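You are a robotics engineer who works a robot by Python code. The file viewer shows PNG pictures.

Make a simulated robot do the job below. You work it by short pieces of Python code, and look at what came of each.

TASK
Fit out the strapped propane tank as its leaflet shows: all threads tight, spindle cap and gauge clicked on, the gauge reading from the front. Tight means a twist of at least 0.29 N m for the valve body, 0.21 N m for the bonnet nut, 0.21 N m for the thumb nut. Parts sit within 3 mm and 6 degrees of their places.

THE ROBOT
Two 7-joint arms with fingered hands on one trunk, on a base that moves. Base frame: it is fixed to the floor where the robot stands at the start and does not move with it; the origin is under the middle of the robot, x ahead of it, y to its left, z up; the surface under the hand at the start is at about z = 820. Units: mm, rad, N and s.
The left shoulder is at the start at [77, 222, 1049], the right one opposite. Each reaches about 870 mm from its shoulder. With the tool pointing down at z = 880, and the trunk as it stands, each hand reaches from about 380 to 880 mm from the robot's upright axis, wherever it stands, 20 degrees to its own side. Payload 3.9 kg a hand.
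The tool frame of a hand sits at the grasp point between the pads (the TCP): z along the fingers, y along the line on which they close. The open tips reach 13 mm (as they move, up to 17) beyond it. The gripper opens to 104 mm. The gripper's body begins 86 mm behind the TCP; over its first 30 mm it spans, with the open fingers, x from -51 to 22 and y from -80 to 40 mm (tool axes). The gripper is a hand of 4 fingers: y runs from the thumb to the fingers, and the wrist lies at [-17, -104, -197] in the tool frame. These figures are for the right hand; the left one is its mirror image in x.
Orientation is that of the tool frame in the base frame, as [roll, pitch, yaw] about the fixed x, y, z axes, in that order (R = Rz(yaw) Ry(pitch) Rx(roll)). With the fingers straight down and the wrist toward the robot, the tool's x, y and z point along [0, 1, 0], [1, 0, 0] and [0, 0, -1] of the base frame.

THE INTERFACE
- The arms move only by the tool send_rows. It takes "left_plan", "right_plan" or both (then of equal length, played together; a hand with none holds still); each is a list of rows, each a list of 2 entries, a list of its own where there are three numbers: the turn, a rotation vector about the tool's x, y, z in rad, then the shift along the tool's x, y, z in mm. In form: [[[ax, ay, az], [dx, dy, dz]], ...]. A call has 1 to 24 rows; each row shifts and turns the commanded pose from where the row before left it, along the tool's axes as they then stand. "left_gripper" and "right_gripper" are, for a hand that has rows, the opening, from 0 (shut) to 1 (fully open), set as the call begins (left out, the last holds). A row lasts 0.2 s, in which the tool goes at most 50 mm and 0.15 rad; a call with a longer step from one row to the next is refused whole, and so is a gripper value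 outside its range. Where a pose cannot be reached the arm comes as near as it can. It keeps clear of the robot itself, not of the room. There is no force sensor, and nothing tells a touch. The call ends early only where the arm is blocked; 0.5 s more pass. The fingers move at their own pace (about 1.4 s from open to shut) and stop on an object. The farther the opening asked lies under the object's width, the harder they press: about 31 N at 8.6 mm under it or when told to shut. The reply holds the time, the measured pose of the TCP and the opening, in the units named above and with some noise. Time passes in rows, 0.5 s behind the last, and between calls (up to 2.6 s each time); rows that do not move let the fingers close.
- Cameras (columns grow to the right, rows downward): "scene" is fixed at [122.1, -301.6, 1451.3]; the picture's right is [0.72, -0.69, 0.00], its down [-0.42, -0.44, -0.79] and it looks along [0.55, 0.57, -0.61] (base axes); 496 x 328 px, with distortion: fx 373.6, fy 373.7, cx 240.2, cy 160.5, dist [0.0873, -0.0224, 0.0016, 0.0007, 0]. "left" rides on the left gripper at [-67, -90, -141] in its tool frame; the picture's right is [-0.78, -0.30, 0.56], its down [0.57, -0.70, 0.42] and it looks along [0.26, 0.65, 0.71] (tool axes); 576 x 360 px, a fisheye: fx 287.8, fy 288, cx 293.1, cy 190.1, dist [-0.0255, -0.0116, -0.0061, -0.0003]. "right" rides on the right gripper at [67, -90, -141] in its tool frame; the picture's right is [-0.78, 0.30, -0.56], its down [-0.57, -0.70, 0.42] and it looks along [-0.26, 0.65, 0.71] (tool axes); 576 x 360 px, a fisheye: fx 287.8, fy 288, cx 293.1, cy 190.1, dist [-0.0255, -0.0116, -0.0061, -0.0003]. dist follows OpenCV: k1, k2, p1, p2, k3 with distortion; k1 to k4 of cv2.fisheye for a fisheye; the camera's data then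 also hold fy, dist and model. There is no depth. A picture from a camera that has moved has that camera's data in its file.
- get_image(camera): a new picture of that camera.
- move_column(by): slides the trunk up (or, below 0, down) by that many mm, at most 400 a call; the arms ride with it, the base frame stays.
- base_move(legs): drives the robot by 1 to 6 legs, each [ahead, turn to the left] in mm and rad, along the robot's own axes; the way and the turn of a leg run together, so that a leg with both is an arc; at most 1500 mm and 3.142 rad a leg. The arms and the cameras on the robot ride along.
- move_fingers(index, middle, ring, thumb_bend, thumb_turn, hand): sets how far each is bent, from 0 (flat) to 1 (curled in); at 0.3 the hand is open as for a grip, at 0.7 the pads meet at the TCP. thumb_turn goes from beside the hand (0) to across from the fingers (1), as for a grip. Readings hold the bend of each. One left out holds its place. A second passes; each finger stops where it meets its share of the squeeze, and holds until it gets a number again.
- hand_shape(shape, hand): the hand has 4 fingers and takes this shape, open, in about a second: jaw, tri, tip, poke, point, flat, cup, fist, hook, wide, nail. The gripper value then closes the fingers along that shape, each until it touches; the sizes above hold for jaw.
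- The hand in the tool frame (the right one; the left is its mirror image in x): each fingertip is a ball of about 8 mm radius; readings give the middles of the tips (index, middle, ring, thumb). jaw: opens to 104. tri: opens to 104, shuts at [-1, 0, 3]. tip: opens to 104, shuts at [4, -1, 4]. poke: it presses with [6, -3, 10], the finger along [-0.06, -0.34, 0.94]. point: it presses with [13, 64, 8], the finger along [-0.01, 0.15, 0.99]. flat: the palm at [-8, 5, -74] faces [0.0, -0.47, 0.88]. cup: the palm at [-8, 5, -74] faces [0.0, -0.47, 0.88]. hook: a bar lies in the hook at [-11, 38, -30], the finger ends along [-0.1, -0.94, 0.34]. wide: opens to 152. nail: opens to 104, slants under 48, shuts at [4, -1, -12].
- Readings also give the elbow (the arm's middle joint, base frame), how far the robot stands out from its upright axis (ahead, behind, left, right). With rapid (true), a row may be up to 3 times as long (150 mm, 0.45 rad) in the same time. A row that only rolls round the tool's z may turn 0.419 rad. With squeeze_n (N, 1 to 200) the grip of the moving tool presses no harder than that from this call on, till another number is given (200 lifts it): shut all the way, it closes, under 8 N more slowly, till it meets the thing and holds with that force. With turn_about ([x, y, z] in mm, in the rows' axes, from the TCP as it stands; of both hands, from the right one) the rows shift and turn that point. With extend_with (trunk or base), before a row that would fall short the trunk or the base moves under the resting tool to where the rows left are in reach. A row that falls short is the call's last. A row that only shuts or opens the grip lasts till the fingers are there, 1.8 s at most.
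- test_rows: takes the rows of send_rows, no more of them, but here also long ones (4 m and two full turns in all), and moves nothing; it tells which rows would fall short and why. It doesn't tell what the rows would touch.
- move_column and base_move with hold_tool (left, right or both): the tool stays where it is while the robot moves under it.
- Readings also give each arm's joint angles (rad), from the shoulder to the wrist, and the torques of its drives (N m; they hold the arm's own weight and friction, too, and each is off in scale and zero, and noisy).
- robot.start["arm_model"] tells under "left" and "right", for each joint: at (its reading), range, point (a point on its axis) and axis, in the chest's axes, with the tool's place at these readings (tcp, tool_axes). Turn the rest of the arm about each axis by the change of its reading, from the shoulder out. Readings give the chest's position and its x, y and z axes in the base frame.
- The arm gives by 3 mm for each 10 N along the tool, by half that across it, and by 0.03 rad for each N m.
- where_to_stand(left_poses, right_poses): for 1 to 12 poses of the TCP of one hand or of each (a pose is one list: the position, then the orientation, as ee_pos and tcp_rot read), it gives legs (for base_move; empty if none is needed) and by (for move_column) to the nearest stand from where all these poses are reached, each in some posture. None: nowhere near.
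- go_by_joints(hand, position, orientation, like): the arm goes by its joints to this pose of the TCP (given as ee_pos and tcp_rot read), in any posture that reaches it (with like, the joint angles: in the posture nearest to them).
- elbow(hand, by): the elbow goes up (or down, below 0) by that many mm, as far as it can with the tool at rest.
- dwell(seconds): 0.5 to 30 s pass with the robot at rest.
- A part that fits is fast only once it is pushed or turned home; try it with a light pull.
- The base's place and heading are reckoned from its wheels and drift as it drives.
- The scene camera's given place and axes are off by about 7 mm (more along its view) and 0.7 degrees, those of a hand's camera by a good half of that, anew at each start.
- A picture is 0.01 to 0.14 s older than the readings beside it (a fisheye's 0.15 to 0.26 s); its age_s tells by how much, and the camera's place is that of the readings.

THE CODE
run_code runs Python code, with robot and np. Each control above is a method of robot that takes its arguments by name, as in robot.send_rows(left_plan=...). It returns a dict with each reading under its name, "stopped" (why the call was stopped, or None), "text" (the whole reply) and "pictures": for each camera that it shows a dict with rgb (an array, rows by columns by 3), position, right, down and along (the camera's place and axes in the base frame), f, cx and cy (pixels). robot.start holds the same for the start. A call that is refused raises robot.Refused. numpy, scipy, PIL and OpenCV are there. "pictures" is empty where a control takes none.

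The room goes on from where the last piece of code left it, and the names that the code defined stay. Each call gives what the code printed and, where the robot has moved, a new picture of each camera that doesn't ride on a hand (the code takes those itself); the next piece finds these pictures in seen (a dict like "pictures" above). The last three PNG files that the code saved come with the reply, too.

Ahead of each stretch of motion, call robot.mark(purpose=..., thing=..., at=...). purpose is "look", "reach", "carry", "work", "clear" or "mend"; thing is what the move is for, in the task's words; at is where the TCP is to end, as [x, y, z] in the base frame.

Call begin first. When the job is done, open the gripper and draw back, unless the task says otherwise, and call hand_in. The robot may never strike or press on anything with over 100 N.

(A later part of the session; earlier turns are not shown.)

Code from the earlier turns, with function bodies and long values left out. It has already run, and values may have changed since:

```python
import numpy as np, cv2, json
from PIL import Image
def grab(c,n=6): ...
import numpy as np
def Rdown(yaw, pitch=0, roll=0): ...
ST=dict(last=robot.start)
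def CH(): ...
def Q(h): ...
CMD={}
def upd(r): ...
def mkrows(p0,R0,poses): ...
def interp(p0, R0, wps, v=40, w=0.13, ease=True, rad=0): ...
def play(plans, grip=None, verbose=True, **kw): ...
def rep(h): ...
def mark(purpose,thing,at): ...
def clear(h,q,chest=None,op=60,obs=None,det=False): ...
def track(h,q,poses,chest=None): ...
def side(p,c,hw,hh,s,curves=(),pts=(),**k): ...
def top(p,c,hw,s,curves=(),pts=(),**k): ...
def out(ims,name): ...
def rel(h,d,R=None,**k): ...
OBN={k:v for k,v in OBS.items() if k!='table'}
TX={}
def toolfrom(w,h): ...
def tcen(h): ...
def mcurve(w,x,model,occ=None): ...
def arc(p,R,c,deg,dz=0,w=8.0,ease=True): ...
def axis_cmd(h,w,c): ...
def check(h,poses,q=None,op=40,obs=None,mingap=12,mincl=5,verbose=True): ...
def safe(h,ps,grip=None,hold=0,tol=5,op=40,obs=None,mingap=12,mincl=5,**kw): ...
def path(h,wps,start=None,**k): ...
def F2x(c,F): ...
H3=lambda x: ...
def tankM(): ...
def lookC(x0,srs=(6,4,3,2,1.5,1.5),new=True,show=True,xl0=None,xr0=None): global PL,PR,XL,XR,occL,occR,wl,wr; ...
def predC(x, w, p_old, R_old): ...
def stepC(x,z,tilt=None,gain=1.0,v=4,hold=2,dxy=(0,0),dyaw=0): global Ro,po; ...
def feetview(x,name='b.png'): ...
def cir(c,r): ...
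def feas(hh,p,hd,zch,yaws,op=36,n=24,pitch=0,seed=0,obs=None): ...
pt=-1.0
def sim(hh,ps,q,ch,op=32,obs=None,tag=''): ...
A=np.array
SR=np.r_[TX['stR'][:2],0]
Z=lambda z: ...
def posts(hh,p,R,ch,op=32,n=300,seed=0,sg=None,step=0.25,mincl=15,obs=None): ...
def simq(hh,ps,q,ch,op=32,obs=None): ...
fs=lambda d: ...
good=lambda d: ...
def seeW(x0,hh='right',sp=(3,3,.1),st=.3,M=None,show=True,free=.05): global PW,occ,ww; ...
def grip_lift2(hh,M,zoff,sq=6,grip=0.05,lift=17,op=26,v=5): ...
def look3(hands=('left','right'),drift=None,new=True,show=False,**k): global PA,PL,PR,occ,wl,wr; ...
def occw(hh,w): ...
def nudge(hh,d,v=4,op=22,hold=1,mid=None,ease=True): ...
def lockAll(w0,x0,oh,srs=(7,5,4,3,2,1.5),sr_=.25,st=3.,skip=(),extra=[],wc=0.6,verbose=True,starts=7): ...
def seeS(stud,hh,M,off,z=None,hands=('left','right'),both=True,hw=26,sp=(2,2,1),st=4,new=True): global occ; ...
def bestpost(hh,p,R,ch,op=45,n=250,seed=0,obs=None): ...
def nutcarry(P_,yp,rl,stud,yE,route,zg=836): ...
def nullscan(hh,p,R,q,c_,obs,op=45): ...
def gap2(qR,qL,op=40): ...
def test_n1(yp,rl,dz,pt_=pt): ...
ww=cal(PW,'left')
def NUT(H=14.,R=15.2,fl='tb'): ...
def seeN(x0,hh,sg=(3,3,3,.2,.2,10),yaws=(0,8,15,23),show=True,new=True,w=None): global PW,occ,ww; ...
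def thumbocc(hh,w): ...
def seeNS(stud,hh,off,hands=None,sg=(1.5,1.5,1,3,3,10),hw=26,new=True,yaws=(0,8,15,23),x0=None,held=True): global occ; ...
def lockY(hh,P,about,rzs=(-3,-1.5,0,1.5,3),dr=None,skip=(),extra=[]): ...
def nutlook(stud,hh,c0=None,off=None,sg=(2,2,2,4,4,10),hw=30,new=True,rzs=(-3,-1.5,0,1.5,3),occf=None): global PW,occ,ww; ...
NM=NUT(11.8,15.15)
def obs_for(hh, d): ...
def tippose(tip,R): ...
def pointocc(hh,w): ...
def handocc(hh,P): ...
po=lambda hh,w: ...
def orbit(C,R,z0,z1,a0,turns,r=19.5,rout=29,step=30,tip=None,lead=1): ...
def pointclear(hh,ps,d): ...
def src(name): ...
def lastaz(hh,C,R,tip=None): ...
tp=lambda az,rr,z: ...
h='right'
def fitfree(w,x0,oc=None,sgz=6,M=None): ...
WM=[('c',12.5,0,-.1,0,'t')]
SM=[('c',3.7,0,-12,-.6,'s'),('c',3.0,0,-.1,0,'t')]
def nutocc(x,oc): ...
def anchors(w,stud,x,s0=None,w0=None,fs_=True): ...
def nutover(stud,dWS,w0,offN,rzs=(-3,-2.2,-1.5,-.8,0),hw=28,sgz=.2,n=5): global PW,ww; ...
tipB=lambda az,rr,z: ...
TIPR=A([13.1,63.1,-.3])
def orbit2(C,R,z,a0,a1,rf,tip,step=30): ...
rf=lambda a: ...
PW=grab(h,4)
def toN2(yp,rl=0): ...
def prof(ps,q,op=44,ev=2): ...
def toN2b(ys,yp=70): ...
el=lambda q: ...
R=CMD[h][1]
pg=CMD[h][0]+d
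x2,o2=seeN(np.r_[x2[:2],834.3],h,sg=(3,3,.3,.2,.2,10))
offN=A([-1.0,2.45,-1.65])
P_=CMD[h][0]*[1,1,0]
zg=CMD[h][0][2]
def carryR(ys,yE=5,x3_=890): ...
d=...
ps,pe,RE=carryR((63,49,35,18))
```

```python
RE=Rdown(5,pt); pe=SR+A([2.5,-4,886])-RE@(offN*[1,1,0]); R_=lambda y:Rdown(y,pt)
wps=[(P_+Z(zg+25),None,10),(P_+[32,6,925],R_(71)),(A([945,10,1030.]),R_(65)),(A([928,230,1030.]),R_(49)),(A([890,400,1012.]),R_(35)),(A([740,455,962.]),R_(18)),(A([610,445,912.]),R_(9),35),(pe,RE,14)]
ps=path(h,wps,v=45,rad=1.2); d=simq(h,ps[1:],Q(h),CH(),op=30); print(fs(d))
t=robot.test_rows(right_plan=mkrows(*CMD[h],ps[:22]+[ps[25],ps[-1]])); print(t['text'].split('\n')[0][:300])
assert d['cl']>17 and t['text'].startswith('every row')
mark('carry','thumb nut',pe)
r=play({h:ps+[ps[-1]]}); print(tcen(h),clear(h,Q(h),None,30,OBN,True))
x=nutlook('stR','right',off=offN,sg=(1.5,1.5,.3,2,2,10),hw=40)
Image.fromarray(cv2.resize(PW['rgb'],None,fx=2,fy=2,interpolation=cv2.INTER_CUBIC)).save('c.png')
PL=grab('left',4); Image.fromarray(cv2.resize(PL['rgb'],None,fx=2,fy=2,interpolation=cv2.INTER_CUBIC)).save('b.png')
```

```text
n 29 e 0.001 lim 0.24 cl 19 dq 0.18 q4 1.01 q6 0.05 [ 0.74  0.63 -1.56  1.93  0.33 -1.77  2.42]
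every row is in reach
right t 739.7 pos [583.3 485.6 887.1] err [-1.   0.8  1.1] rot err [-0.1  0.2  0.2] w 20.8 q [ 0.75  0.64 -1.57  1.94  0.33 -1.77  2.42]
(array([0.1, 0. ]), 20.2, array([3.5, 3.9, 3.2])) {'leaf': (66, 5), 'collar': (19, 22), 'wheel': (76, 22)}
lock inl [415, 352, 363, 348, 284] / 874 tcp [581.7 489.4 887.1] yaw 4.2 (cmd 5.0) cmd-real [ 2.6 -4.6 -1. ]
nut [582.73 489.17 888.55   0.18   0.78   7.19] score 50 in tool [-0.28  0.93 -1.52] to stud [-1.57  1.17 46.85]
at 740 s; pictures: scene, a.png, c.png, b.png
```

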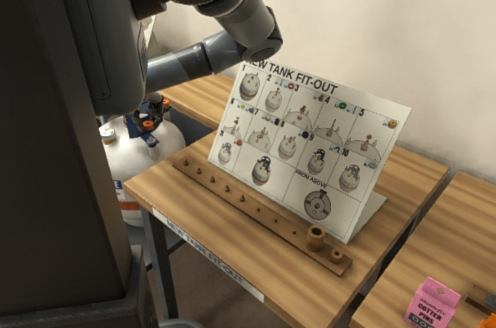

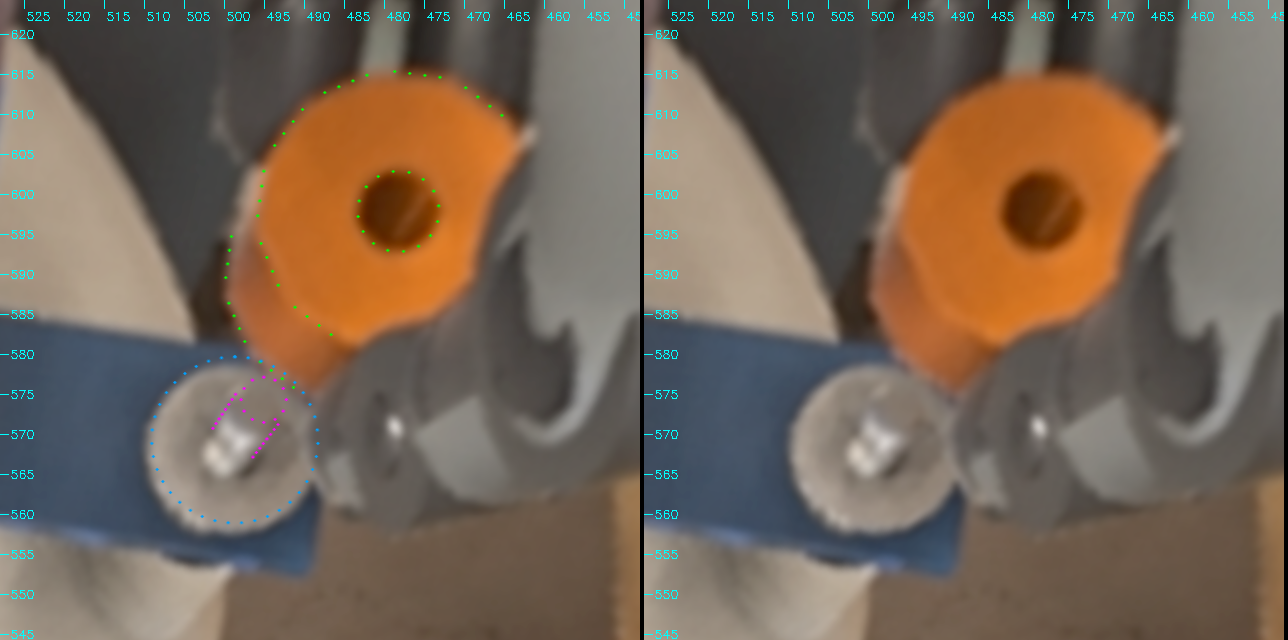

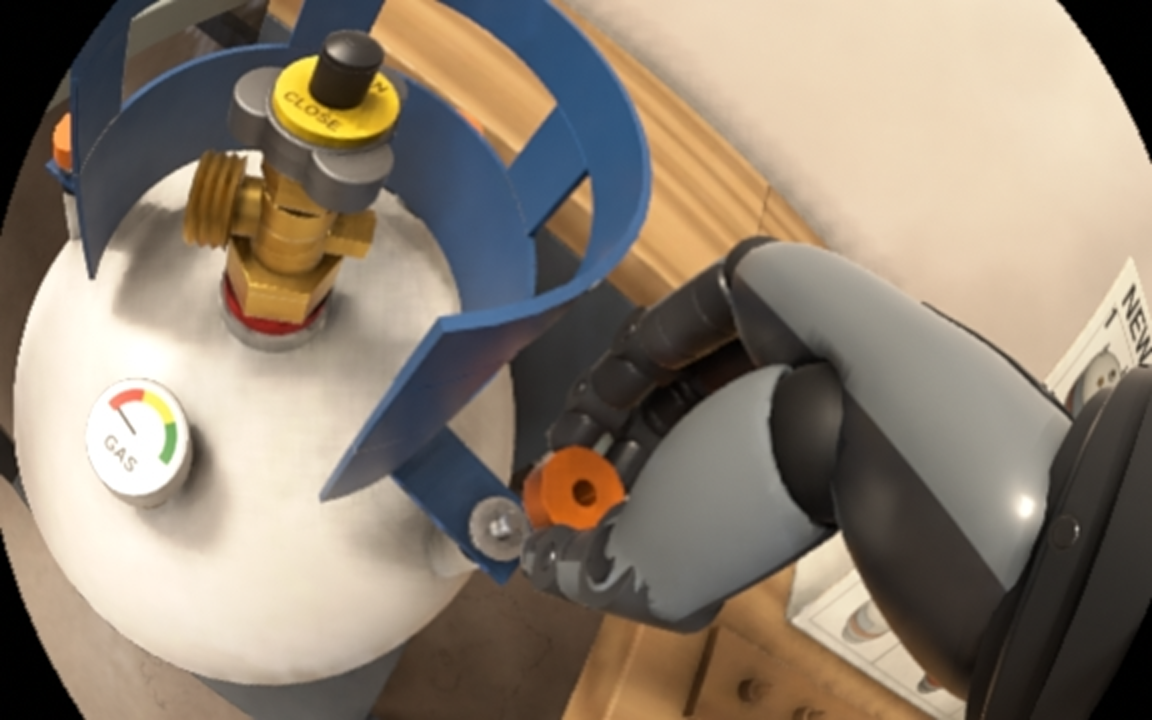

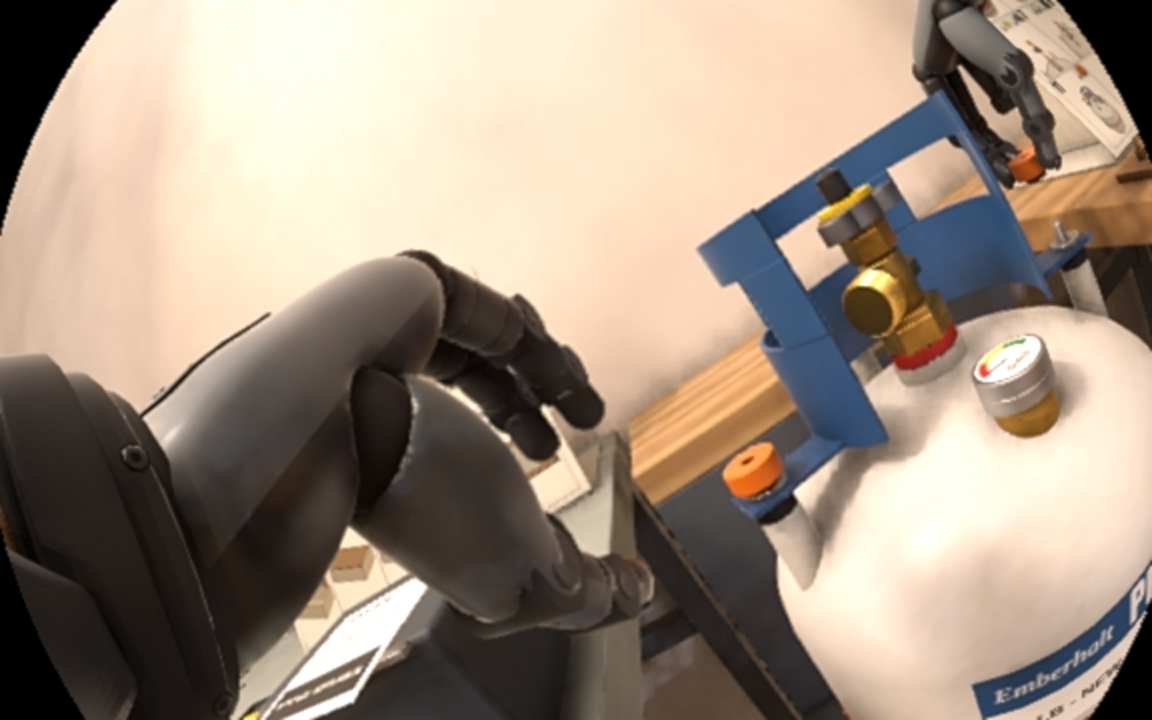

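```python
wR0=dict(ww); wR0['rgb']=grab(h,10)['rgb']; offN=A([-.57,1.33,-.9])
PL=grab('left',12); wl,Pa=lockY('left',PL,TX['stR'],rzs=(-1.5,0,1.5),dr=-A([2.5,-3.5,2.6]))
t,R_=toolfrom(wR0,h); xn=fitfree(wR0,t+R_@offN,thumbocc(h,wR0),sgz=.2)[0]
W0,S0,oc=anchors(wR0,'stR',xn); print('R: nut',xn[:3].round(2),'nut-stud',(xn-S0)[:3].round(2),'washer-stud',(W0-S0)[:2].round(2))
c=np.r_[SR[:2],858]
out([top(wR0,np.r_[SR[:2],842],18,18,[mcurve(wR0,S0,SM,oc),mcurve(wR0,W0,WM,oc)],tick=2,gain=1.3),side(wl,c,36,40,8,[mcurve(wl,xn,NM),mcurve(wl,S0,SM)],tick=5)],'a.png')
out([top(wR0,np.r_[SR[:2],842],18,18,[],tick=2,gain=1.3),side(wl,c,36,40,8,[],tick=5)],'b.png')
```

```text
lock inl [766, 764, 749] / 1183 tcp [473.6 791.9 901.6] yaw -3.3 (cmd -3.9) cmd-real [ 3.  -4.1  3.3]
fit c [582.71 488.71 828.4 ] tilt [-0.  0.] yaw 0.0 [(38, 41)]
fit c [582.37 489.79 842.  ] tilt [-0. -0.] yaw -0.0 [(11, 24)]
R: nut [583.12 488.92 887.91] nut-stud [ 0.75 -0.86 45.91] washer-stud [ 0.34 -1.08]
at 740 s; pictures: a.png, b.png
```

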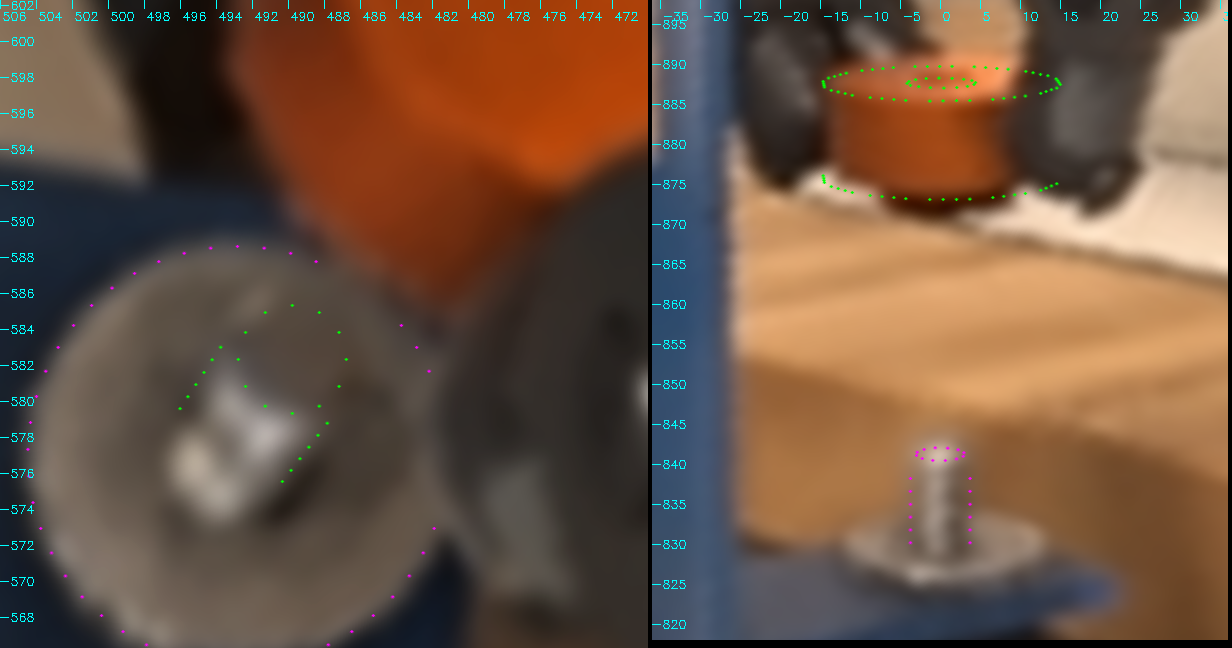

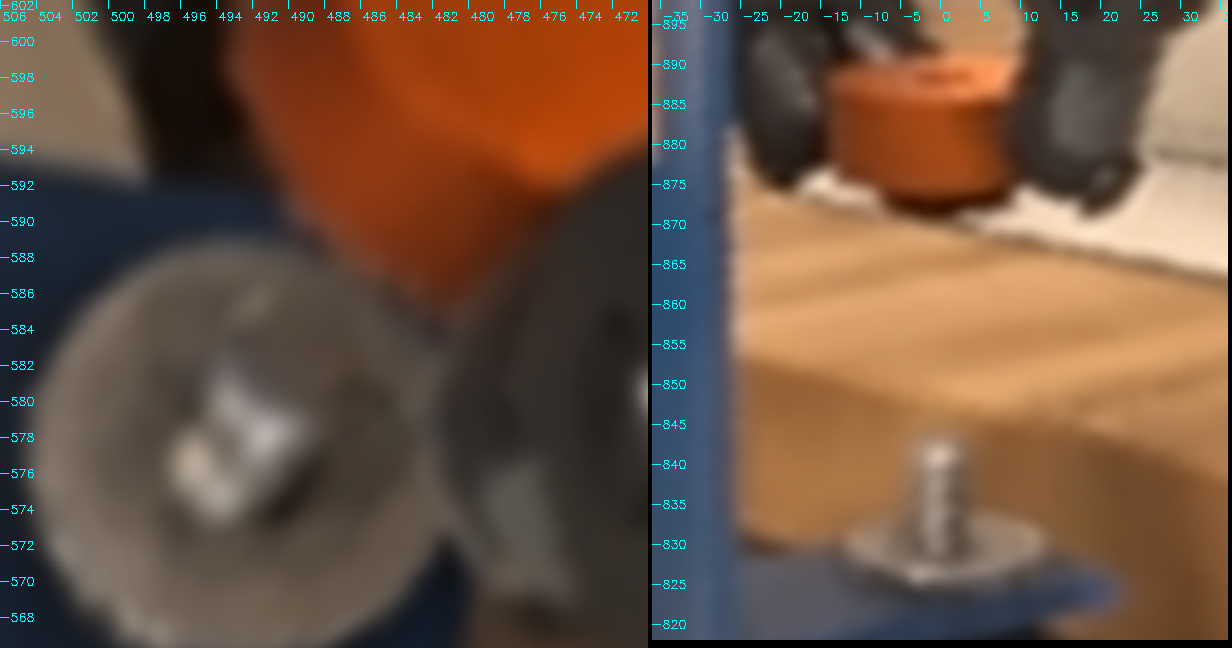

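```python
dWS=(W0-S0)[:2].copy(); offN=R_.T@(xn[:3]-t); print(offN)
nudge(h,[-.9,.8,-27.6],v=8,op=24,hold=1)
xn,S,W=nutover('stR',dWS,W0,offN,rzs=(-4.5,-3,-1.5,0))
def leftview(xn,S,name='b.png'):
    w=dict(wl); w['rgb']=grab('left',12)['rgb']; c=np.r_[SR[:2],845]
    out([side(w,c,28,28,11,[mcurve(w,xn,NM),mcurve(w,np.r_[S[:3],0,0,0],SM)],tick=5),side(w,c,28,28,11,[],tick=5)],name); return w
wl1=leftview(xn,S)
```

```text
[-0.54294378  1.33120617 -0.90175643]
right t 741.0 pos [583.4 485.8 858.2] err [ 0.   0.2 -0.2] rot err [-0.1  0.2  0.2] w 20.8 q [ 0.74  0.6  -1.6   1.85  0.31 -1.71  2.44]
lock inl [210, 309, 341, 337] / 800 tcp [581.6 488.2 859.6] yaw 5.4 (cmd 5.0) cmd-real [ 1.7 -2.6 -1.2]
fit c [584.23 486.72 828.4 ] tilt [ 0. -0.] yaw 0.0 [(11, 17)]
nut [583.12 487.62 860.5   -0.24   0.19  16.71] in tool [-0.69  1.41 -0.91] stud [583.89 487.8  842.  ] nut-stud [-0.77 -0.18 18.5 ] (array([0.1, 0. ]), 20.2, array([3.5, 3.9, 3.2]))
at 741 s; pictures: scene, a.png, b.png
```

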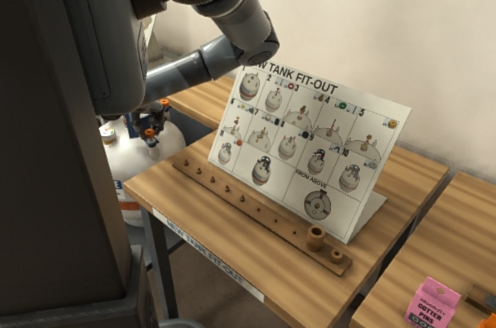

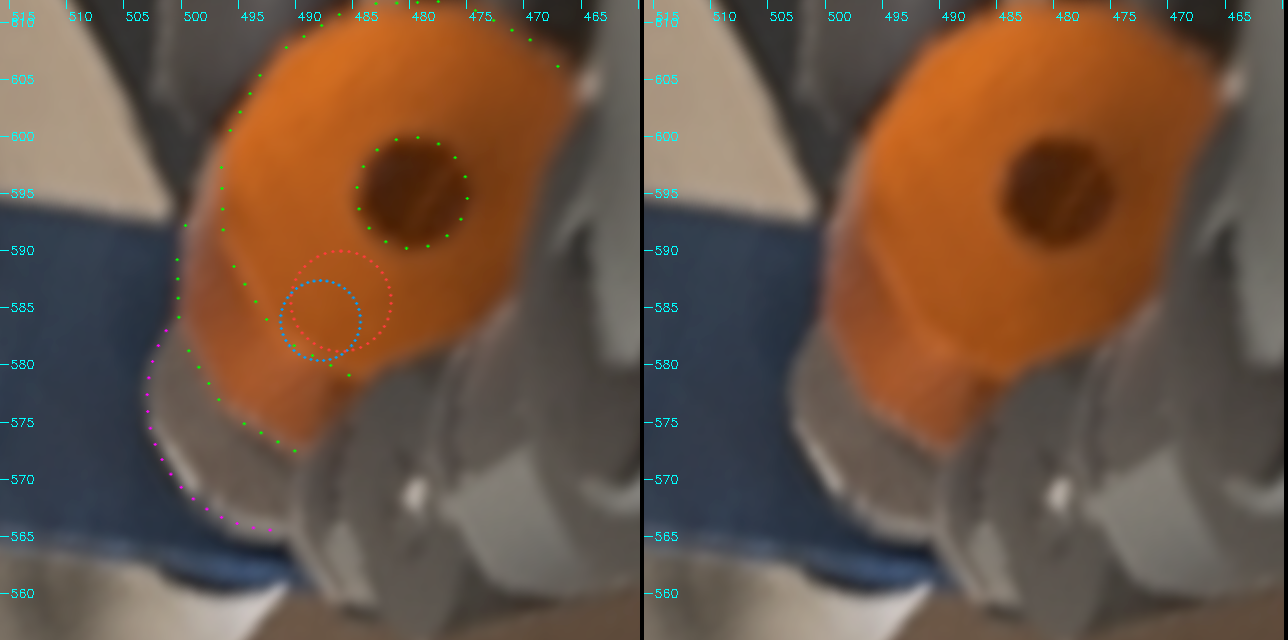

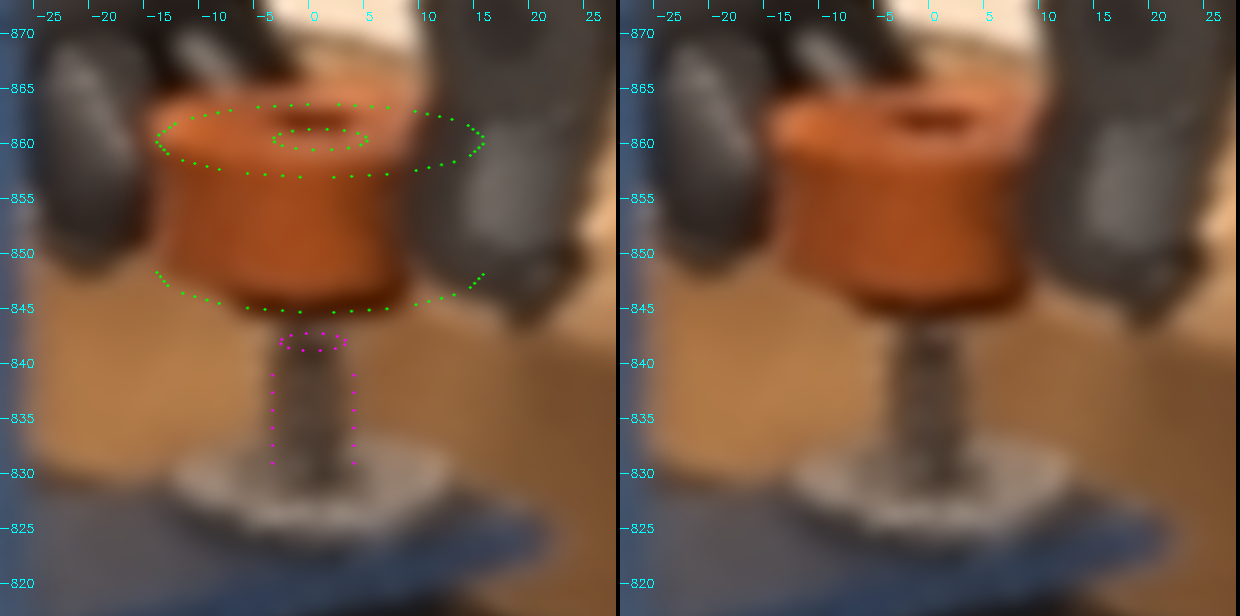

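```python
tz0=A(ST['last']['right_joint torques']); offN=A([-.65,1.35,-1.0])
nudge(h,[.3,.2,-7.0],v=2.4,op=24,hold=1,mid=-1.5)
print(A(ST['last']['right_joint torques'])-tz0)
xn,S,W=nutover('stR',dWS,W,offN,rzs=(-3,-1.5,0)); wl1=leftview(xn,S)
```

```text
right t 742.1 pos [585.  485.3 853.4] err [ 1.3 -0.5  2. ] rot err [-0.1  0.2  0.2] w 20.8 q [ 0.73  0.6  -1.61  1.83  0.3  -1.69  2.44]
[-0.97 -0.8  -0.86 -0.13  0.37 -0.02 -0.05]
lock inl [251, 329, 332] / 776 tcp [582.3 488.  851. ] yaw 5.4 (cmd 5.0) cmd-real [ 1.3 -2.2  0.5]
fit c [584.41 486.67 828.4 ] tilt [-0. -0.] yaw -0.0 [(12, 13)]
nut [583.76 487.43 851.93  -0.1    0.15  12.64] in tool [-0.71  1.34 -1.01] stud [584.07 487.74 842.  ] nut-stud [-0.31 -0.31  9.93] (array([0.1, 0. ]), 20.2, array([3.5, 3.9, 3.2]))
at 742 s; pictures: scene, a.png, b.png
```

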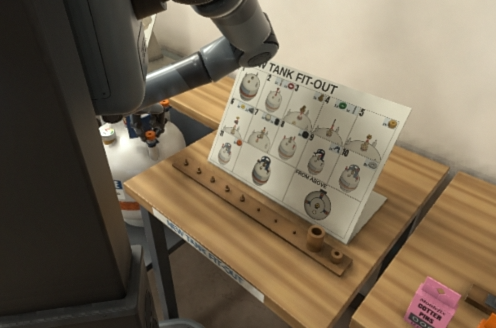

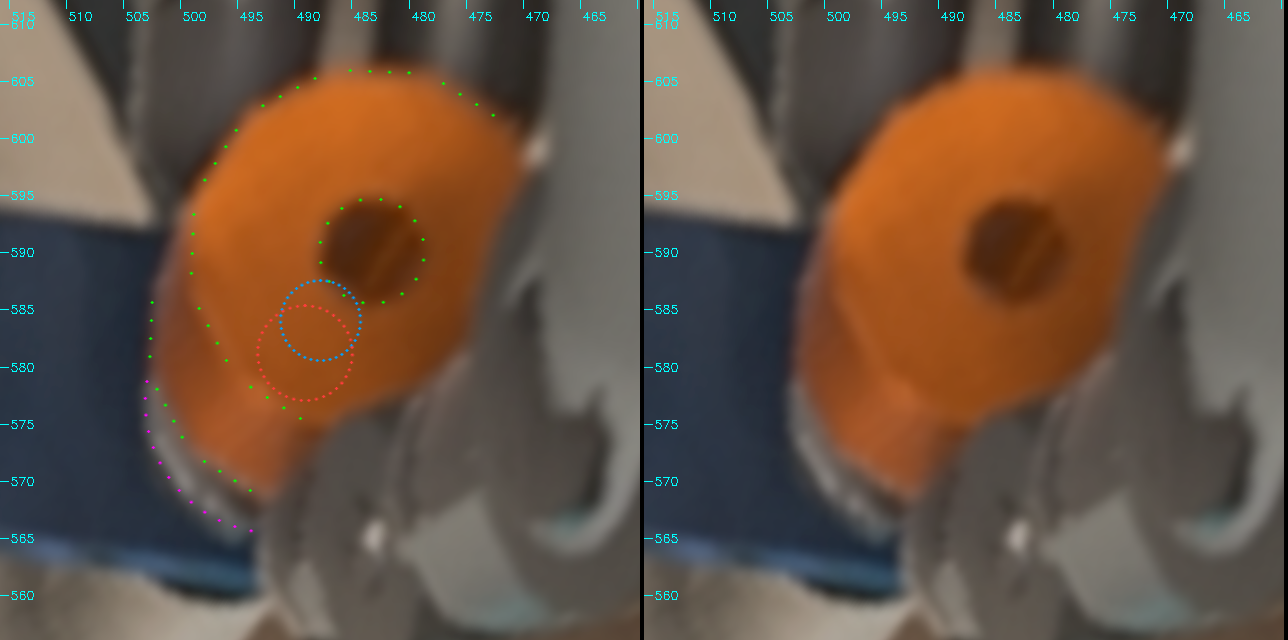

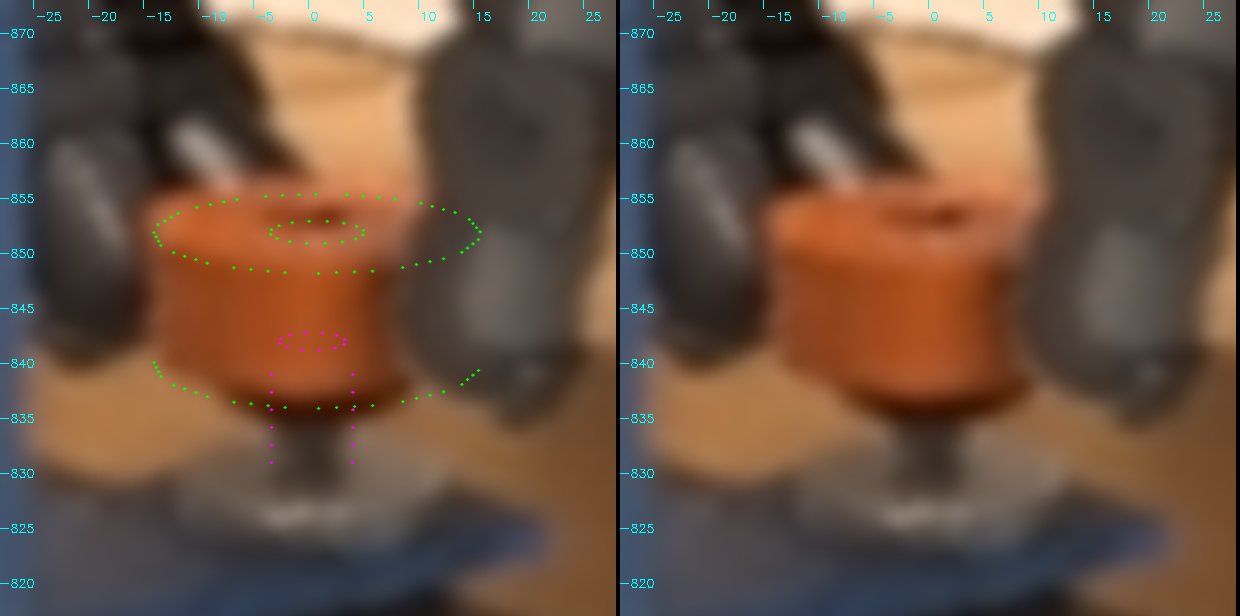

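```python
axR=axis_cmd(h,ww,xn[:3])[:2]; print(axR,CMD[h][0])
st_=(CMD[h][0]+Z(-2.3),CMD[h][1])
for dg in (-15,-20,-25,-30):
    ps=arc(*st_,axR,dg,-.3,w=5); print(dg,fs(simq(h,ps,Q(h),CH(),op=30)))
CR=np.r_[axR,0]; dR=np.r_[axR-TX['stR'][:2],0.5]
tw=arc(*st_,axR,-18,-.3,w=5); qs0=track(h,Q(h),tw)[-1][0]; p0_=tw[-1]
L=[]
for yw in (-10,0,10,20,30,45,60):
  for pi_ in (-20,-10,0,10):
    for rl in (0,8,16):
        Rq=Rdown(yw,pi_,rl); ob=orbit(CR,Rq,843,842,-60,1,r=18.8,rout=30,tip=TIPR)
        pc=pointclear(h,ob,dR)
        if pc[0]<11.5: continue
        tr=interp(*p0_,[(p0_[0]+Z(35),None,15),(ob[0][0]+Z(40),Rq,15),(ob[0][0],Rq,15)])
        d=simq(h,tr+ob,qs0,CH(),op=40); d2=simq(h,ob,d['q'],CH(),op=40); L.append((yw,pi_,rl,pc,d,d2))
for a in L:
    if a[4]['lim']>.1: print(a[:3],a[3][0],a[3][1],fs(a[4]),'| cl %d lim %.2f'%(a[5]['cl'],a[5]['lim']))
```

```text
[585.10244394 485.21244143] [583.67253897 485.78269565 851.4427584 ]
-15 n 4 e 0.001 lim 0.19 cl 17 dq 0.05 q4 1.74 q6 1.71 [ 0.68  0.51 -1.51  1.74  0.38 -1.81  2.59]
-20 n 5 e 0.001 lim 0.16 cl 17 dq 0.05 q4 1.71 q6 1.71 [ 0.67  0.48 -1.48  1.71  0.41 -1.85  2.64]
-25 n 6 e 0.001 lim 0.12 cl 17 dq 0.05 q4 1.68 q6 1.71 [ 0.65  0.46 -1.44  1.68  0.43 -1.89  2.69]
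-30 n 7 e 0.001 lim 0.09 cl 17 dq 0.05 q4 1.65 q6 1.71 [ 0.64  0.43 -1.41  1.65  0.46 -1.92  2.74]
(10, -20, 8) 15.7 0 n 25 e 0.001 lim 0.10 cl 24 dq 0.12 q4 1.75 q6 1.39 [ 0.54  0.84 -1.52  2.13  0.26 -1.43  2.4 ] | cl 24 lim 0.38
(45, -10, 16) 15.7 0 n 29 e 0.001 lim 0.10 cl 24 dq 0.15 q4 1.75 q6 0.87 [ 0.57  1.1  -1.74  2.12 -0.18 -0.91  2.18] | cl 35 lim 0.39
(60, -20, 16) 15.5 1 n 31 e 0.001 lim 0.10 cl 24 dq 0.13 q4 1.75 q6 0.69 [ 0.65  1.19 -1.65  2.16  0.31 -0.72  1.65] | cl 26 lim 0.35
(60, 0, 16) 15.7 0 n 31 e 0.001 lim 0.10 cl 24 dq 0.16 q4 1.75 q6 0.63 [ 0.6   1.16 -1.82  2.   -0.57 -0.69  2.27] | cl 34 lim 0.51
at 742 s; pictures: none, as the robot has not moved
```

```python
for a in L: print(a[:3],a[3][0],a[3][1],'| cl %d lim %.2f dq %.2f'%(a[5]['cl'],a[5]['lim'],a[5]['dq']),a[5]['q'].round(2))
```

```text
(-10, -20, 16) 13.5 4 | cl 21 lim 0.21 dq 0.05 [ 0.45  0.73 -1.48  2.07  0.15 -1.53  2.79]
(-10, -10, 16) 14.0 4 | cl 21 lim 0.15 dq 0.04 [ 0.51  0.62 -1.59  1.97  0.08 -1.68  2.85]
(-10, 0, 16) 14.8 4 | cl 21 lim 0.10 dq 0.04 [ 0.56  0.5  -1.69  1.84  0.05 -1.81  2.9 ]
(-10, 10, 8) 11.8 4 | cl 22 lim 0.03 dq 0.05 [ 0.75  0.35 -1.84  1.71  0.34 -1.95  2.97]
(-10, 10, 16) 15.6 0 | cl 21 lim 0.07 dq 0.05 [ 0.58  0.39 -1.78  1.69  0.03 -1.93  2.93]
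(0, -20, 8) 12.8 4 | cl 23 lim 0.42 dq 0.05 [ 0.51  0.77 -1.48  2.1   0.28 -1.52  2.54]
(0, -20, 16) 15.6 0 | cl 27 lim 0.34 dq 0.06 [ 0.46  0.81 -1.51  2.11  0.12 -1.43  2.65]
(0, -10, 8) 14.4 4 | cl 25 lim 0.32 dq 0.04 [ 0.56  0.67 -1.6   2.01  0.17 -1.66  2.63]
(0, -10, 16) 15.6 0 | cl 27 lim 0.26 dq 0.05 [ 0.52  0.71 -1.64  2.02  0.02 -1.57  2.74]
(0, 0, 0) 12.5 4 | cl 21 lim 0.13 dq 0.04 [ 0.63  0.51 -1.67  1.87  0.25 -1.86  2.61]
(0, 0, 8) 15.7 0 | cl 27 lim 0.20 dq 0.05 [ 0.6   0.55 -1.71  1.9   0.1  -1.79  2.71]
(0, 0, 16) 15.6 0 | cl 27 lim 0.19 dq 0.05 [ 0.57  0.6  -1.76  1.91 -0.05 -1.72  2.81]
(0, 10, 0) 14.1 4 | cl 24 lim 0.05 dq 0.05 [ 0.73  0.39 -1.83  1.75  0.3  -1.95  2.76]
(0, 10, 8) 15.7 0 | cl 24 lim 0.10 dq 0.05 [ 0.62  0.44 -1.81  1.76  0.06 -1.9   2.76]
(0, 10, 16) 15.6 0 | cl 23 lim 0.15 dq 0.05 [ 0.6   0.48 -1.85  1.77 -0.08 -1.84  2.86]
(10, -20, 8) 15.7 0 | cl 24 lim 0.38 dq 0.06 [ 0.53  0.84 -1.52  2.13  0.26 -1.43  2.4 ]
(10, -20, 16) 15.7 0 | cl 30 lim 0.37 dq 0.07 [ 0.48  0.89 -1.54  2.14  0.11 -1.32  2.52]
(10, -10, 0) 13.9 3 | cl 21 lim 0.32 dq 0.04 [ 0.62  0.69 -1.63  2.04  0.26 -1.66  2.42]
(10, -10, 8) 15.7 0 | cl 27 lim 0.42 dq 0.05 [ 0.58  0.75 -1.66  2.07  0.11 -1.56  2.52]
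(10, -10, 16) 15.7 0 | cl 32 lim 0.38 dq 0.05 [ 0.53  0.8  -1.68  2.07 -0.05 -1.45  2.63]
(10, 0, 0) 15.7 0 | cl 25 lim 0.21 dq 0.05 [ 0.65  0.59 -1.75  1.94  0.16 -1.78  2.52]
(10, 0, 8) 15.7 0 | cl 31 lim 0.30 dq 0.05 [ 0.62  0.64 -1.78  1.97  0.01 -1.69  2.61]
(10, 0, 16) 15.6 0 | cl 33 lim 0.29 dq 0.05 [ 0.58  0.69 -1.81  1.97 -0.14 -1.6   2.71]
(10, 10, 0) 15.7 0 | cl 29 lim 0.11 dq 0.05 [ 0.67  0.47 -1.85  1.82  0.1  -1.89  2.6 ]
(10, 10, 8) 15.7 0 | cl 29 lim 0.18 dq 0.05 [ 0.64  0.53 -1.88  1.84 -0.05 -1.81  2.69]
(10, 10, 16) 15.6 0 | cl 27 lim 0.22 dq 0.05 [ 0.61  0.58 -1.92  1.84 -0.2  -1.73  2.78]
(20, -20, 8) 15.7 0 | cl 24 lim 0.35 dq 0.06 [ 0.55  0.91 -1.55  2.16  0.25 -1.33  2.26]
(20, -20, 16) 15.7 0 | cl 30 lim 0.35 dq 0.07 [ 0.49  0.97 -1.56  2.17  0.1  -1.19  2.37]
(20, -10, 0) 15.6 3 | cl 23 lim 0.41 dq 0.05 [ 0.65  0.77 -1.68  2.08  0.19 -1.56  2.3 ]
(20, -10, 8) 15.7 0 | cl 29 lim 0.41 dq 0.05 [ 0.6   0.83 -1.7   2.11  0.05 -1.44  2.4 ]
(20, -10, 16) 15.7 0 | cl 35 lim 0.41 dq 0.06 [ 0.54  0.89 -1.71  2.1  -0.11 -1.31  2.51]
(20, 0, 0) 15.7 0 | cl 28 lim 0.31 dq 0.05 [ 0.68  0.67 -1.81  2.    0.06 -1.68  2.42]
(20, 0, 8) 15.7 0 | cl 34 lim 0.41 dq 0.05 [ 0.64  0.74 -1.84  2.02 -0.09 -1.57  2.51]
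(20, 0, 16) 15.7 0 | cl 34 lim 0.38 dq 0.05 [ 0.59  0.79 -1.85  2.01 -0.24 -1.46  2.62]
(20, 10, 0) 15.7 0 | cl 33 lim 0.20 dq 0.05 [ 0.69  0.56 -1.93  1.88 -0.02 -1.79  2.52]
(20, 10, 8) 15.7 0 | cl 31 lim 0.29 dq 0.06 [ 0.66  0.62 -1.95  1.9  -0.17 -1.7   2.61]
(20, 10, 16) 15.6 0 | cl 28 lim 0.29 dq 0.06 [ 0.63  0.68 -1.97  1.89 -0.33 -1.6   2.71]
(30, -20, 8) 15.8 0 | cl 24 lim 0.34 dq 0.07 [ 0.58  0.98 -1.59  2.18  0.24 -1.22  2.11]
(30, -20, 16) 15.7 0 | cl 30 lim 0.34 dq 0.08 [ 0.52  1.04 -1.58  2.18  0.11 -1.07  2.21]
(30, -10, 0) 15.8 0 | cl 25 lim 0.39 dq 0.05 [ 0.67  0.84 -1.73  2.12  0.13 -1.45  2.18]
(30, -10, 8) 15.7 0 | cl 30 lim 0.38 dq 0.06 [ 0.61  0.92 -1.73  2.13 -0.   -1.31  2.27]
(30, -10, 16) 15.7 0 | cl 35 lim 0.39 dq 0.06 [ 0.55  0.98 -1.73  2.12 -0.15 -1.16  2.38]
(30, 0, 0) 15.7 0 | cl 31 lim 0.42 dq 0.05 [ 0.7   0.76 -1.87  2.05 -0.04 -1.56  2.32]
(30, 0, 8) 15.7 0 | cl 36 lim 0.46 dq 0.06 [ 0.65  0.83 -1.88  2.05 -0.18 -1.43  2.41]
(30, 0, 16) 15.7 0 | cl 34 lim 0.47 dq 0.06 [ 0.6   0.9  -1.88  2.03 -0.34 -1.29  2.53]
(30, 10, 0) 15.7 0 | cl 34 lim 0.31 dq 0.06 [ 0.72  0.65 -1.99  1.94 -0.15 -1.68  2.44]
(30, 10, 8) 15.7 0 | cl 30 lim 0.42 dq 0.06 [ 0.68  0.72 -2.    1.94 -0.3  -1.56  2.53]
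(30, 10, 16) 15.6 0 | cl 28 lim 0.36 dq 0.06 [ 0.64  0.79 -2.01  1.92 -0.46 -1.44  2.64]
(45, -20, 8) 15.1 3 | cl 23 lim 0.32 dq 0.08 [ 0.63  1.06 -1.63  2.19  0.26 -1.06  1.87]
(45, -20, 16) 15.8 0 | cl 28 lim 0.34 dq 0.09 [ 0.56  1.13 -1.61  2.18  0.18 -0.89  1.95]
(45, -10, 0) 15.8 0 | cl 27 lim 0.36 dq 0.06 [ 0.7   0.96 -1.79  2.15  0.05 -1.26  1.99]
(45, -10, 8) 15.8 0 | cl 31 lim 0.36 dq 0.07 [ 0.64  1.04 -1.77  2.15 -0.06 -1.09  2.07]
(45, -10, 16) 15.7 0 | cl 35 lim 0.39 dq 0.07 [ 0.57  1.1  -1.73  2.12 -0.18 -0.91  2.18]
(45, 0, 0) 15.7 0 | cl 35 lim 0.43 dq 0.06 [ 0.73  0.9  -1.94  2.09 -0.19 -1.34  2.17]
(45, 0, 8) 15.7 0 | cl 38 lim 0.44 dq 0.06 [ 0.67  0.98 -1.91  2.07 -0.32 -1.17  2.27]
(45, 0, 16) 15.7 0 | cl 34 lim 0.48 dq 0.06 [ 0.6   1.04 -1.87  2.04 -0.47 -1.    2.4 ]
(45, 10, 0) 15.7 0 | cl 34 lim 0.50 dq 0.06 [ 0.75  0.8  -2.07  1.98 -0.35 -1.46  2.33]
(45, 10, 8) 15.7 0 | cl 32 lim 0.52 dq 0.06 [ 0.7   0.88 -2.05  1.97 -0.5  -1.31  2.43]
(45, 10, 16) 15.6 0 | cl 28 lim 0.43 dq 0.06 [ 0.65  0.95 -2.01  1.93 -0.66 -1.16  2.57]
(60, -20, 8) 13.5 3 | cl 22 lim 0.33 dq 0.09 [ 0.7   1.13 -1.67  2.18  0.33 -0.9   1.6 ]
(60, -20, 16) 15.5 1 | cl 26 lim 0.35 dq 0.10 [ 0.64  1.18 -1.64  2.16  0.31 -0.72  1.64]
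(60, -10, 0) 15.8 0 | cl 28 lim 0.35 dq 0.07 [ 0.74  1.06 -1.84  2.16 -0.01 -1.04  1.79]
(60, -10, 8) 15.8 0 | cl 31 lim 0.37 dq 0.07 [ 0.68  1.13 -1.79  2.14 -0.07 -0.86  1.85]
(60, -10, 16) 15.7 0 | cl 34 lim 0.41 dq 0.08 [ 0.6   1.19 -1.73  2.1  -0.14 -0.66  1.94]
(60, 0, 0) 15.7 0 | cl 37 lim 0.42 dq 0.06 [ 0.75  1.03 -1.97  2.09 -0.32 -1.08  2.02]
(60, 0, 8) 15.7 0 | cl 38 lim 0.46 dq 0.06 [ 0.68  1.1  -1.91  2.06 -0.43 -0.89  2.12]
(60, 0, 16) 15.7 0 | cl 34 lim 0.51 dq 0.05 [ 0.59  1.16 -1.81  2.   -0.57 -0.69  2.27]
(60, 10, 0) 15.7 0 | cl 34 lim 0.46 dq 0.07 [ 0.78  0.95 -2.1   1.98 -0.55 -1.19  2.24]
(60, 10, 8) 15.7 0 | cl 31 lim 0.53 dq 0.06 [ 0.72  1.03 -2.04  1.95 -0.7  -1.    2.37]
(60, 10, 16) 15.6 0 | cl 28 lim 0.43 dq 0.06 [ 0.64  1.09 -1.95  1.88 -0.88 -0.82  2.55]
at 742 s; pictures: none, as the robot has not moved
```

```python
mark('work','thumb nut',CMD[h][0]+Z(-2.3))
p1=CMD[h][0]+A([.1,.1,-2.2])
ps=path(h,[(p1,None,2.2)])+arc(p1,CMD[h][1],axR,-18,-.4,w=6)
r=safe(h,ps,hold=0,op=24); print(r['right_fingertips'])
wl1=leftview(np.r_[xn[:2],850,0,0,0],S,'b.png')
Rq=Rdown(15,-10,8); CR=np.r_[axR,0]
tipR=lambda az,rr,z:A([CR[0]+rr*np.cos(np.radians(az)),CR[1]+rr*np.sin(np.radians(az)),z])-Rq@TIPR
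pu=tipR(-45,32,880); p0,R0=CMD[h]
ps=path(h,[(p0+Z(24),Rdown(-8,pt),12),(pu,Rq,16,.12)],rad=.8); print(len(ps),pu)
ok,qe=check(h,ps,op=44); print(clear(h,qe,None,60,OBN,True),pointclear(h,[(pu,Rq)],dR)); assert ok
mark('clear','thumb nut',pu)
rel(h,[0,0,0],grip=0.42,verbose=False)
r=safe(h,ps,hold=0,op=44)
r=upd(robot.hand_shape(shape='point',hand=h)); print(r['right_fingertips']); rep(h)
x=nutlook('stR','right',c0=np.r_[SR[:2],850],sg=(1,1,3,1,1,10),occf=po)
wl2=leftview(x,S,'c.png')
```

```text
right t 743.6 pos [584.3 485.9 850.3] err [ 0.3 -0.4  1.5] rot err [ 0.2 -0.1  0.5] w 20.7 q [ 0.68  0.5  -1.5   1.73  0.4  -1.83  2.62]
[[7.9, 18.7, 3.5], [-11.3, 16.7, 3.9], [-30.1, -3.6, -64.4], [-0.5, -19.7, 2.3]]
8 [550.69700256 433.9162085  888.8691633 ]
OK  e 0.000 lim 0.16(j6) cl 23@1 gap 182 dq 0.09 q4min 1.75 q6min 1.52 [ 0.65  0.88 -1.64  2.19  0.16 -1.52  2.42] {'leaf': (73, 5), 'collar': (24, 23), 'tank': (63, 24)}
{'leaf': (67, 5), 'collar': (64, 21)} (np.float64(55.6), 0)
right t 746.9 pos [550.8 433.7 889.5] err [ 0.1 -0.2  0.6] rot err [ 0.2  0.1 -0.1] w 42.5 q [ 0.65  0.88 -1.63  2.2   0.16 -1.52  2.42]
[[12.4, 67.0, -2.0], [-11.7, -8.3, -49.6], [-30.8, -10.3, -54.6], [19.8, 31.0, -25.6]]
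right t 748.5 pos [550.1 433.5 890.6] err [-0.6 -0.4  1.7] rot err [ 0.1  0.  -0.2] w 0.1 q [ 0.65  0.88 -1.63  2.2   0.16 -1.52  2.42]
lock inl [386, 390, 402, 374, 360] / 788 tcp [549.  438.7 886.2] yaw 15.1 (cmd 15.0) cmd-real [ 1.7 -4.8  2.7]
nut [583.44 490.74 849.56   0.23   0.23  21.98] score 66 in tool [37.42 52.35 33.15] to stud [-0.86  2.74  7.86]
at 749 s; pictures: scene, b.png, a.png, c.png
```

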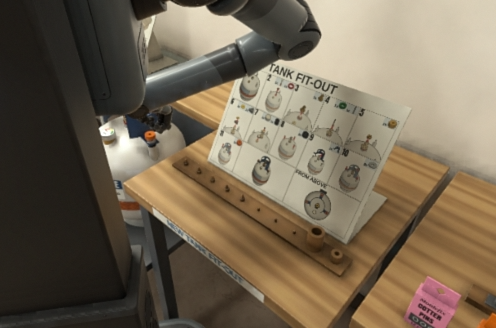

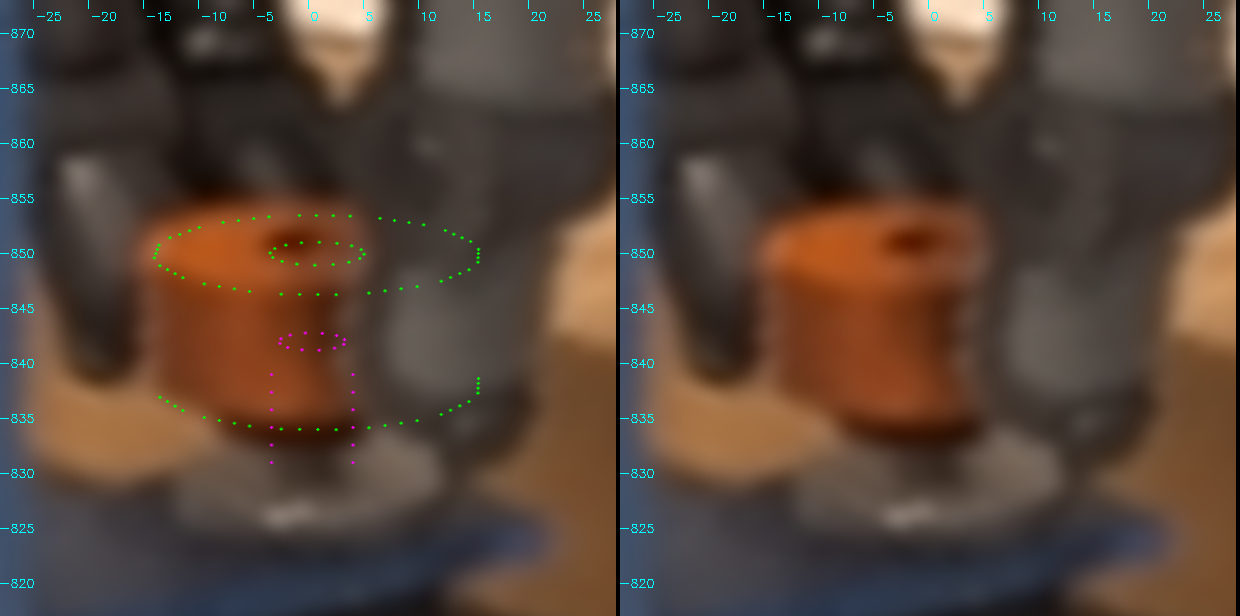

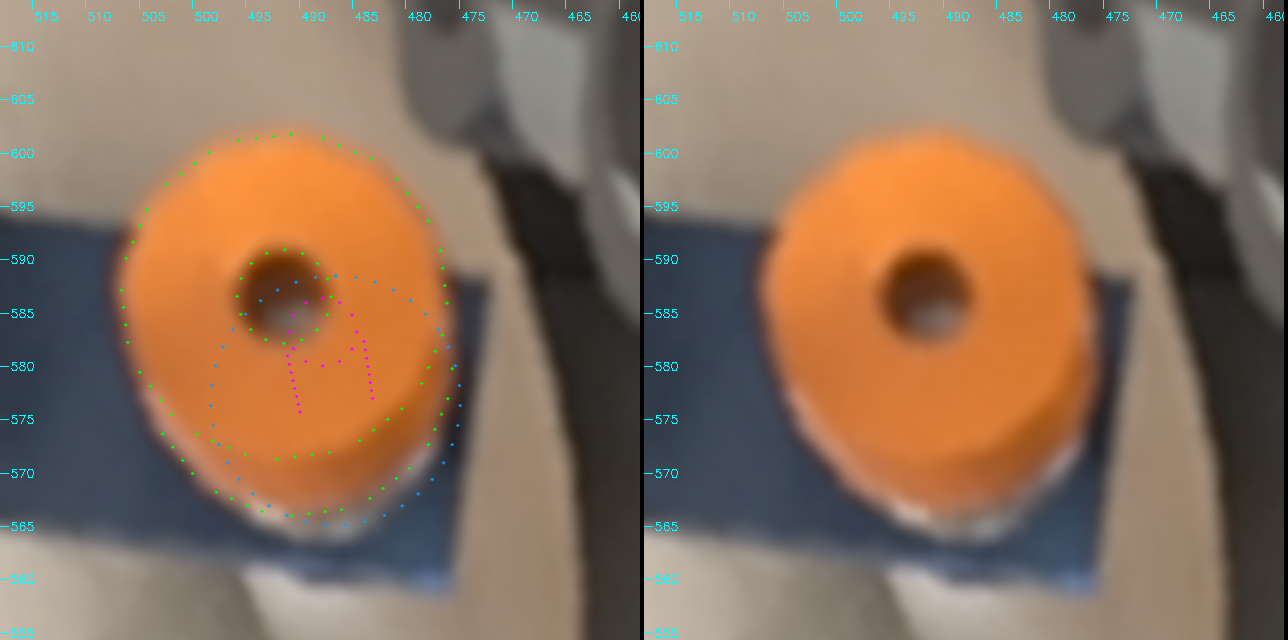

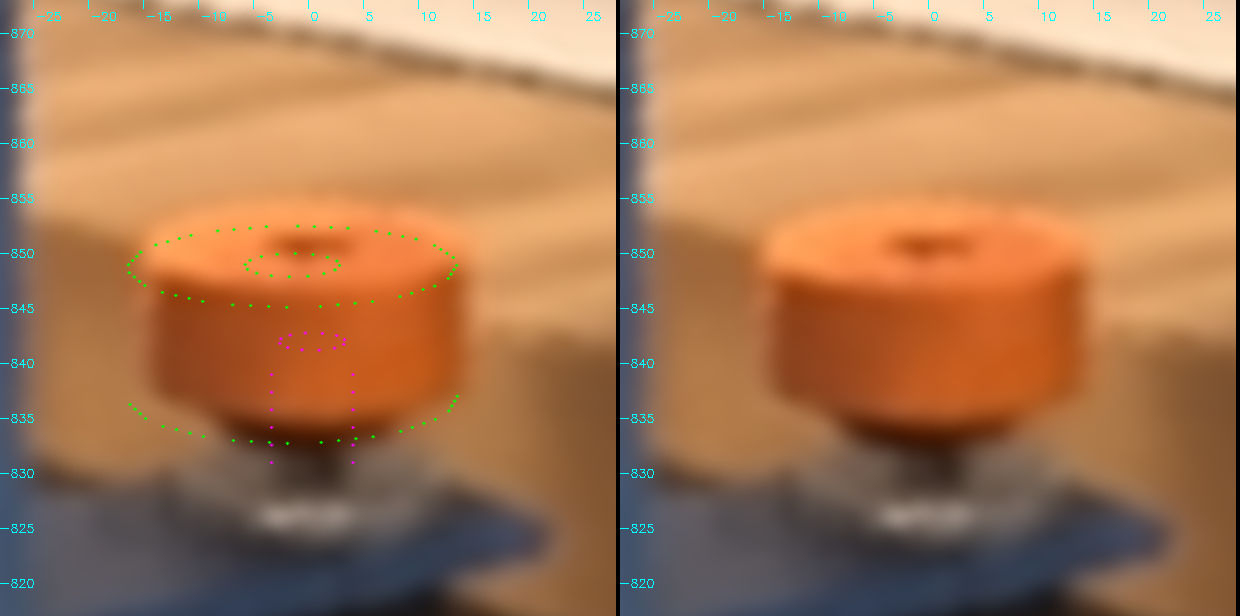

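```python
xRp=x.copy(); CR=A([585.1,485.6,0]); dR=A([1.5,-3.5,1.5])
ob=orbit(CR,Rq,844,842.8,-70,(4*360-55)/360,r=18.6,rout=31,tip=TIPR,lead=1); pend=(tipR(-45,31,843),Rq); ob[-1]=pend
ps=path(h,[(ob[0][0]+Z(8)+[3,-3,0],Rq,14)],ease=False)+ob
print(len(ps),pointclear(h,ps,dR)); ok,qe=check(h,ps,op=40); assert ok
mark('work','thumb nut',ps[-1][0])
r=safe(h,ps,hold=0); print(r['right_fingertips'][0])
x=nutlook('stR','right',c0=np.r_[xRp[:2],847],sg=(1,1,3,1,1,10),occf=po,rzs=(-1.5,0,1.5))
wl3=leftview(x,S,'c.png')
```

```text
52 (np.float64(14.7), 0)
OK  e 0.001 lim 0.35(j4) cl 28@47 gap 243 dq 0.05 q4min 1.97 q6min 1.45 [ 0.61  0.83 -1.65  2.07  0.11 -1.45  2.43] 
right t 760.8 pos [550.  434.7 851. ] err [ 0.  -0.3 -0.9] rot err [0.  0.  0.2] w 96.1 q [ 0.6   0.82 -1.65  2.07  0.11 -1.45  2.42]
[13.2, 61.7, 0.5]
lock inl [320, 321, 295] / 669 tcp [548.7 438.5 848.6] yaw 15.3 (cmd 15.0) cmd-real [ 1.3 -3.5  3.3]
nut [583.51 490.74 847.64   0.14   0.33  16.16] score 69 in tool [41.68 46.9  -1.58] to stud [-0.79  2.74  5.94]
at 761 s; pictures: scene, a.png, c.png
```

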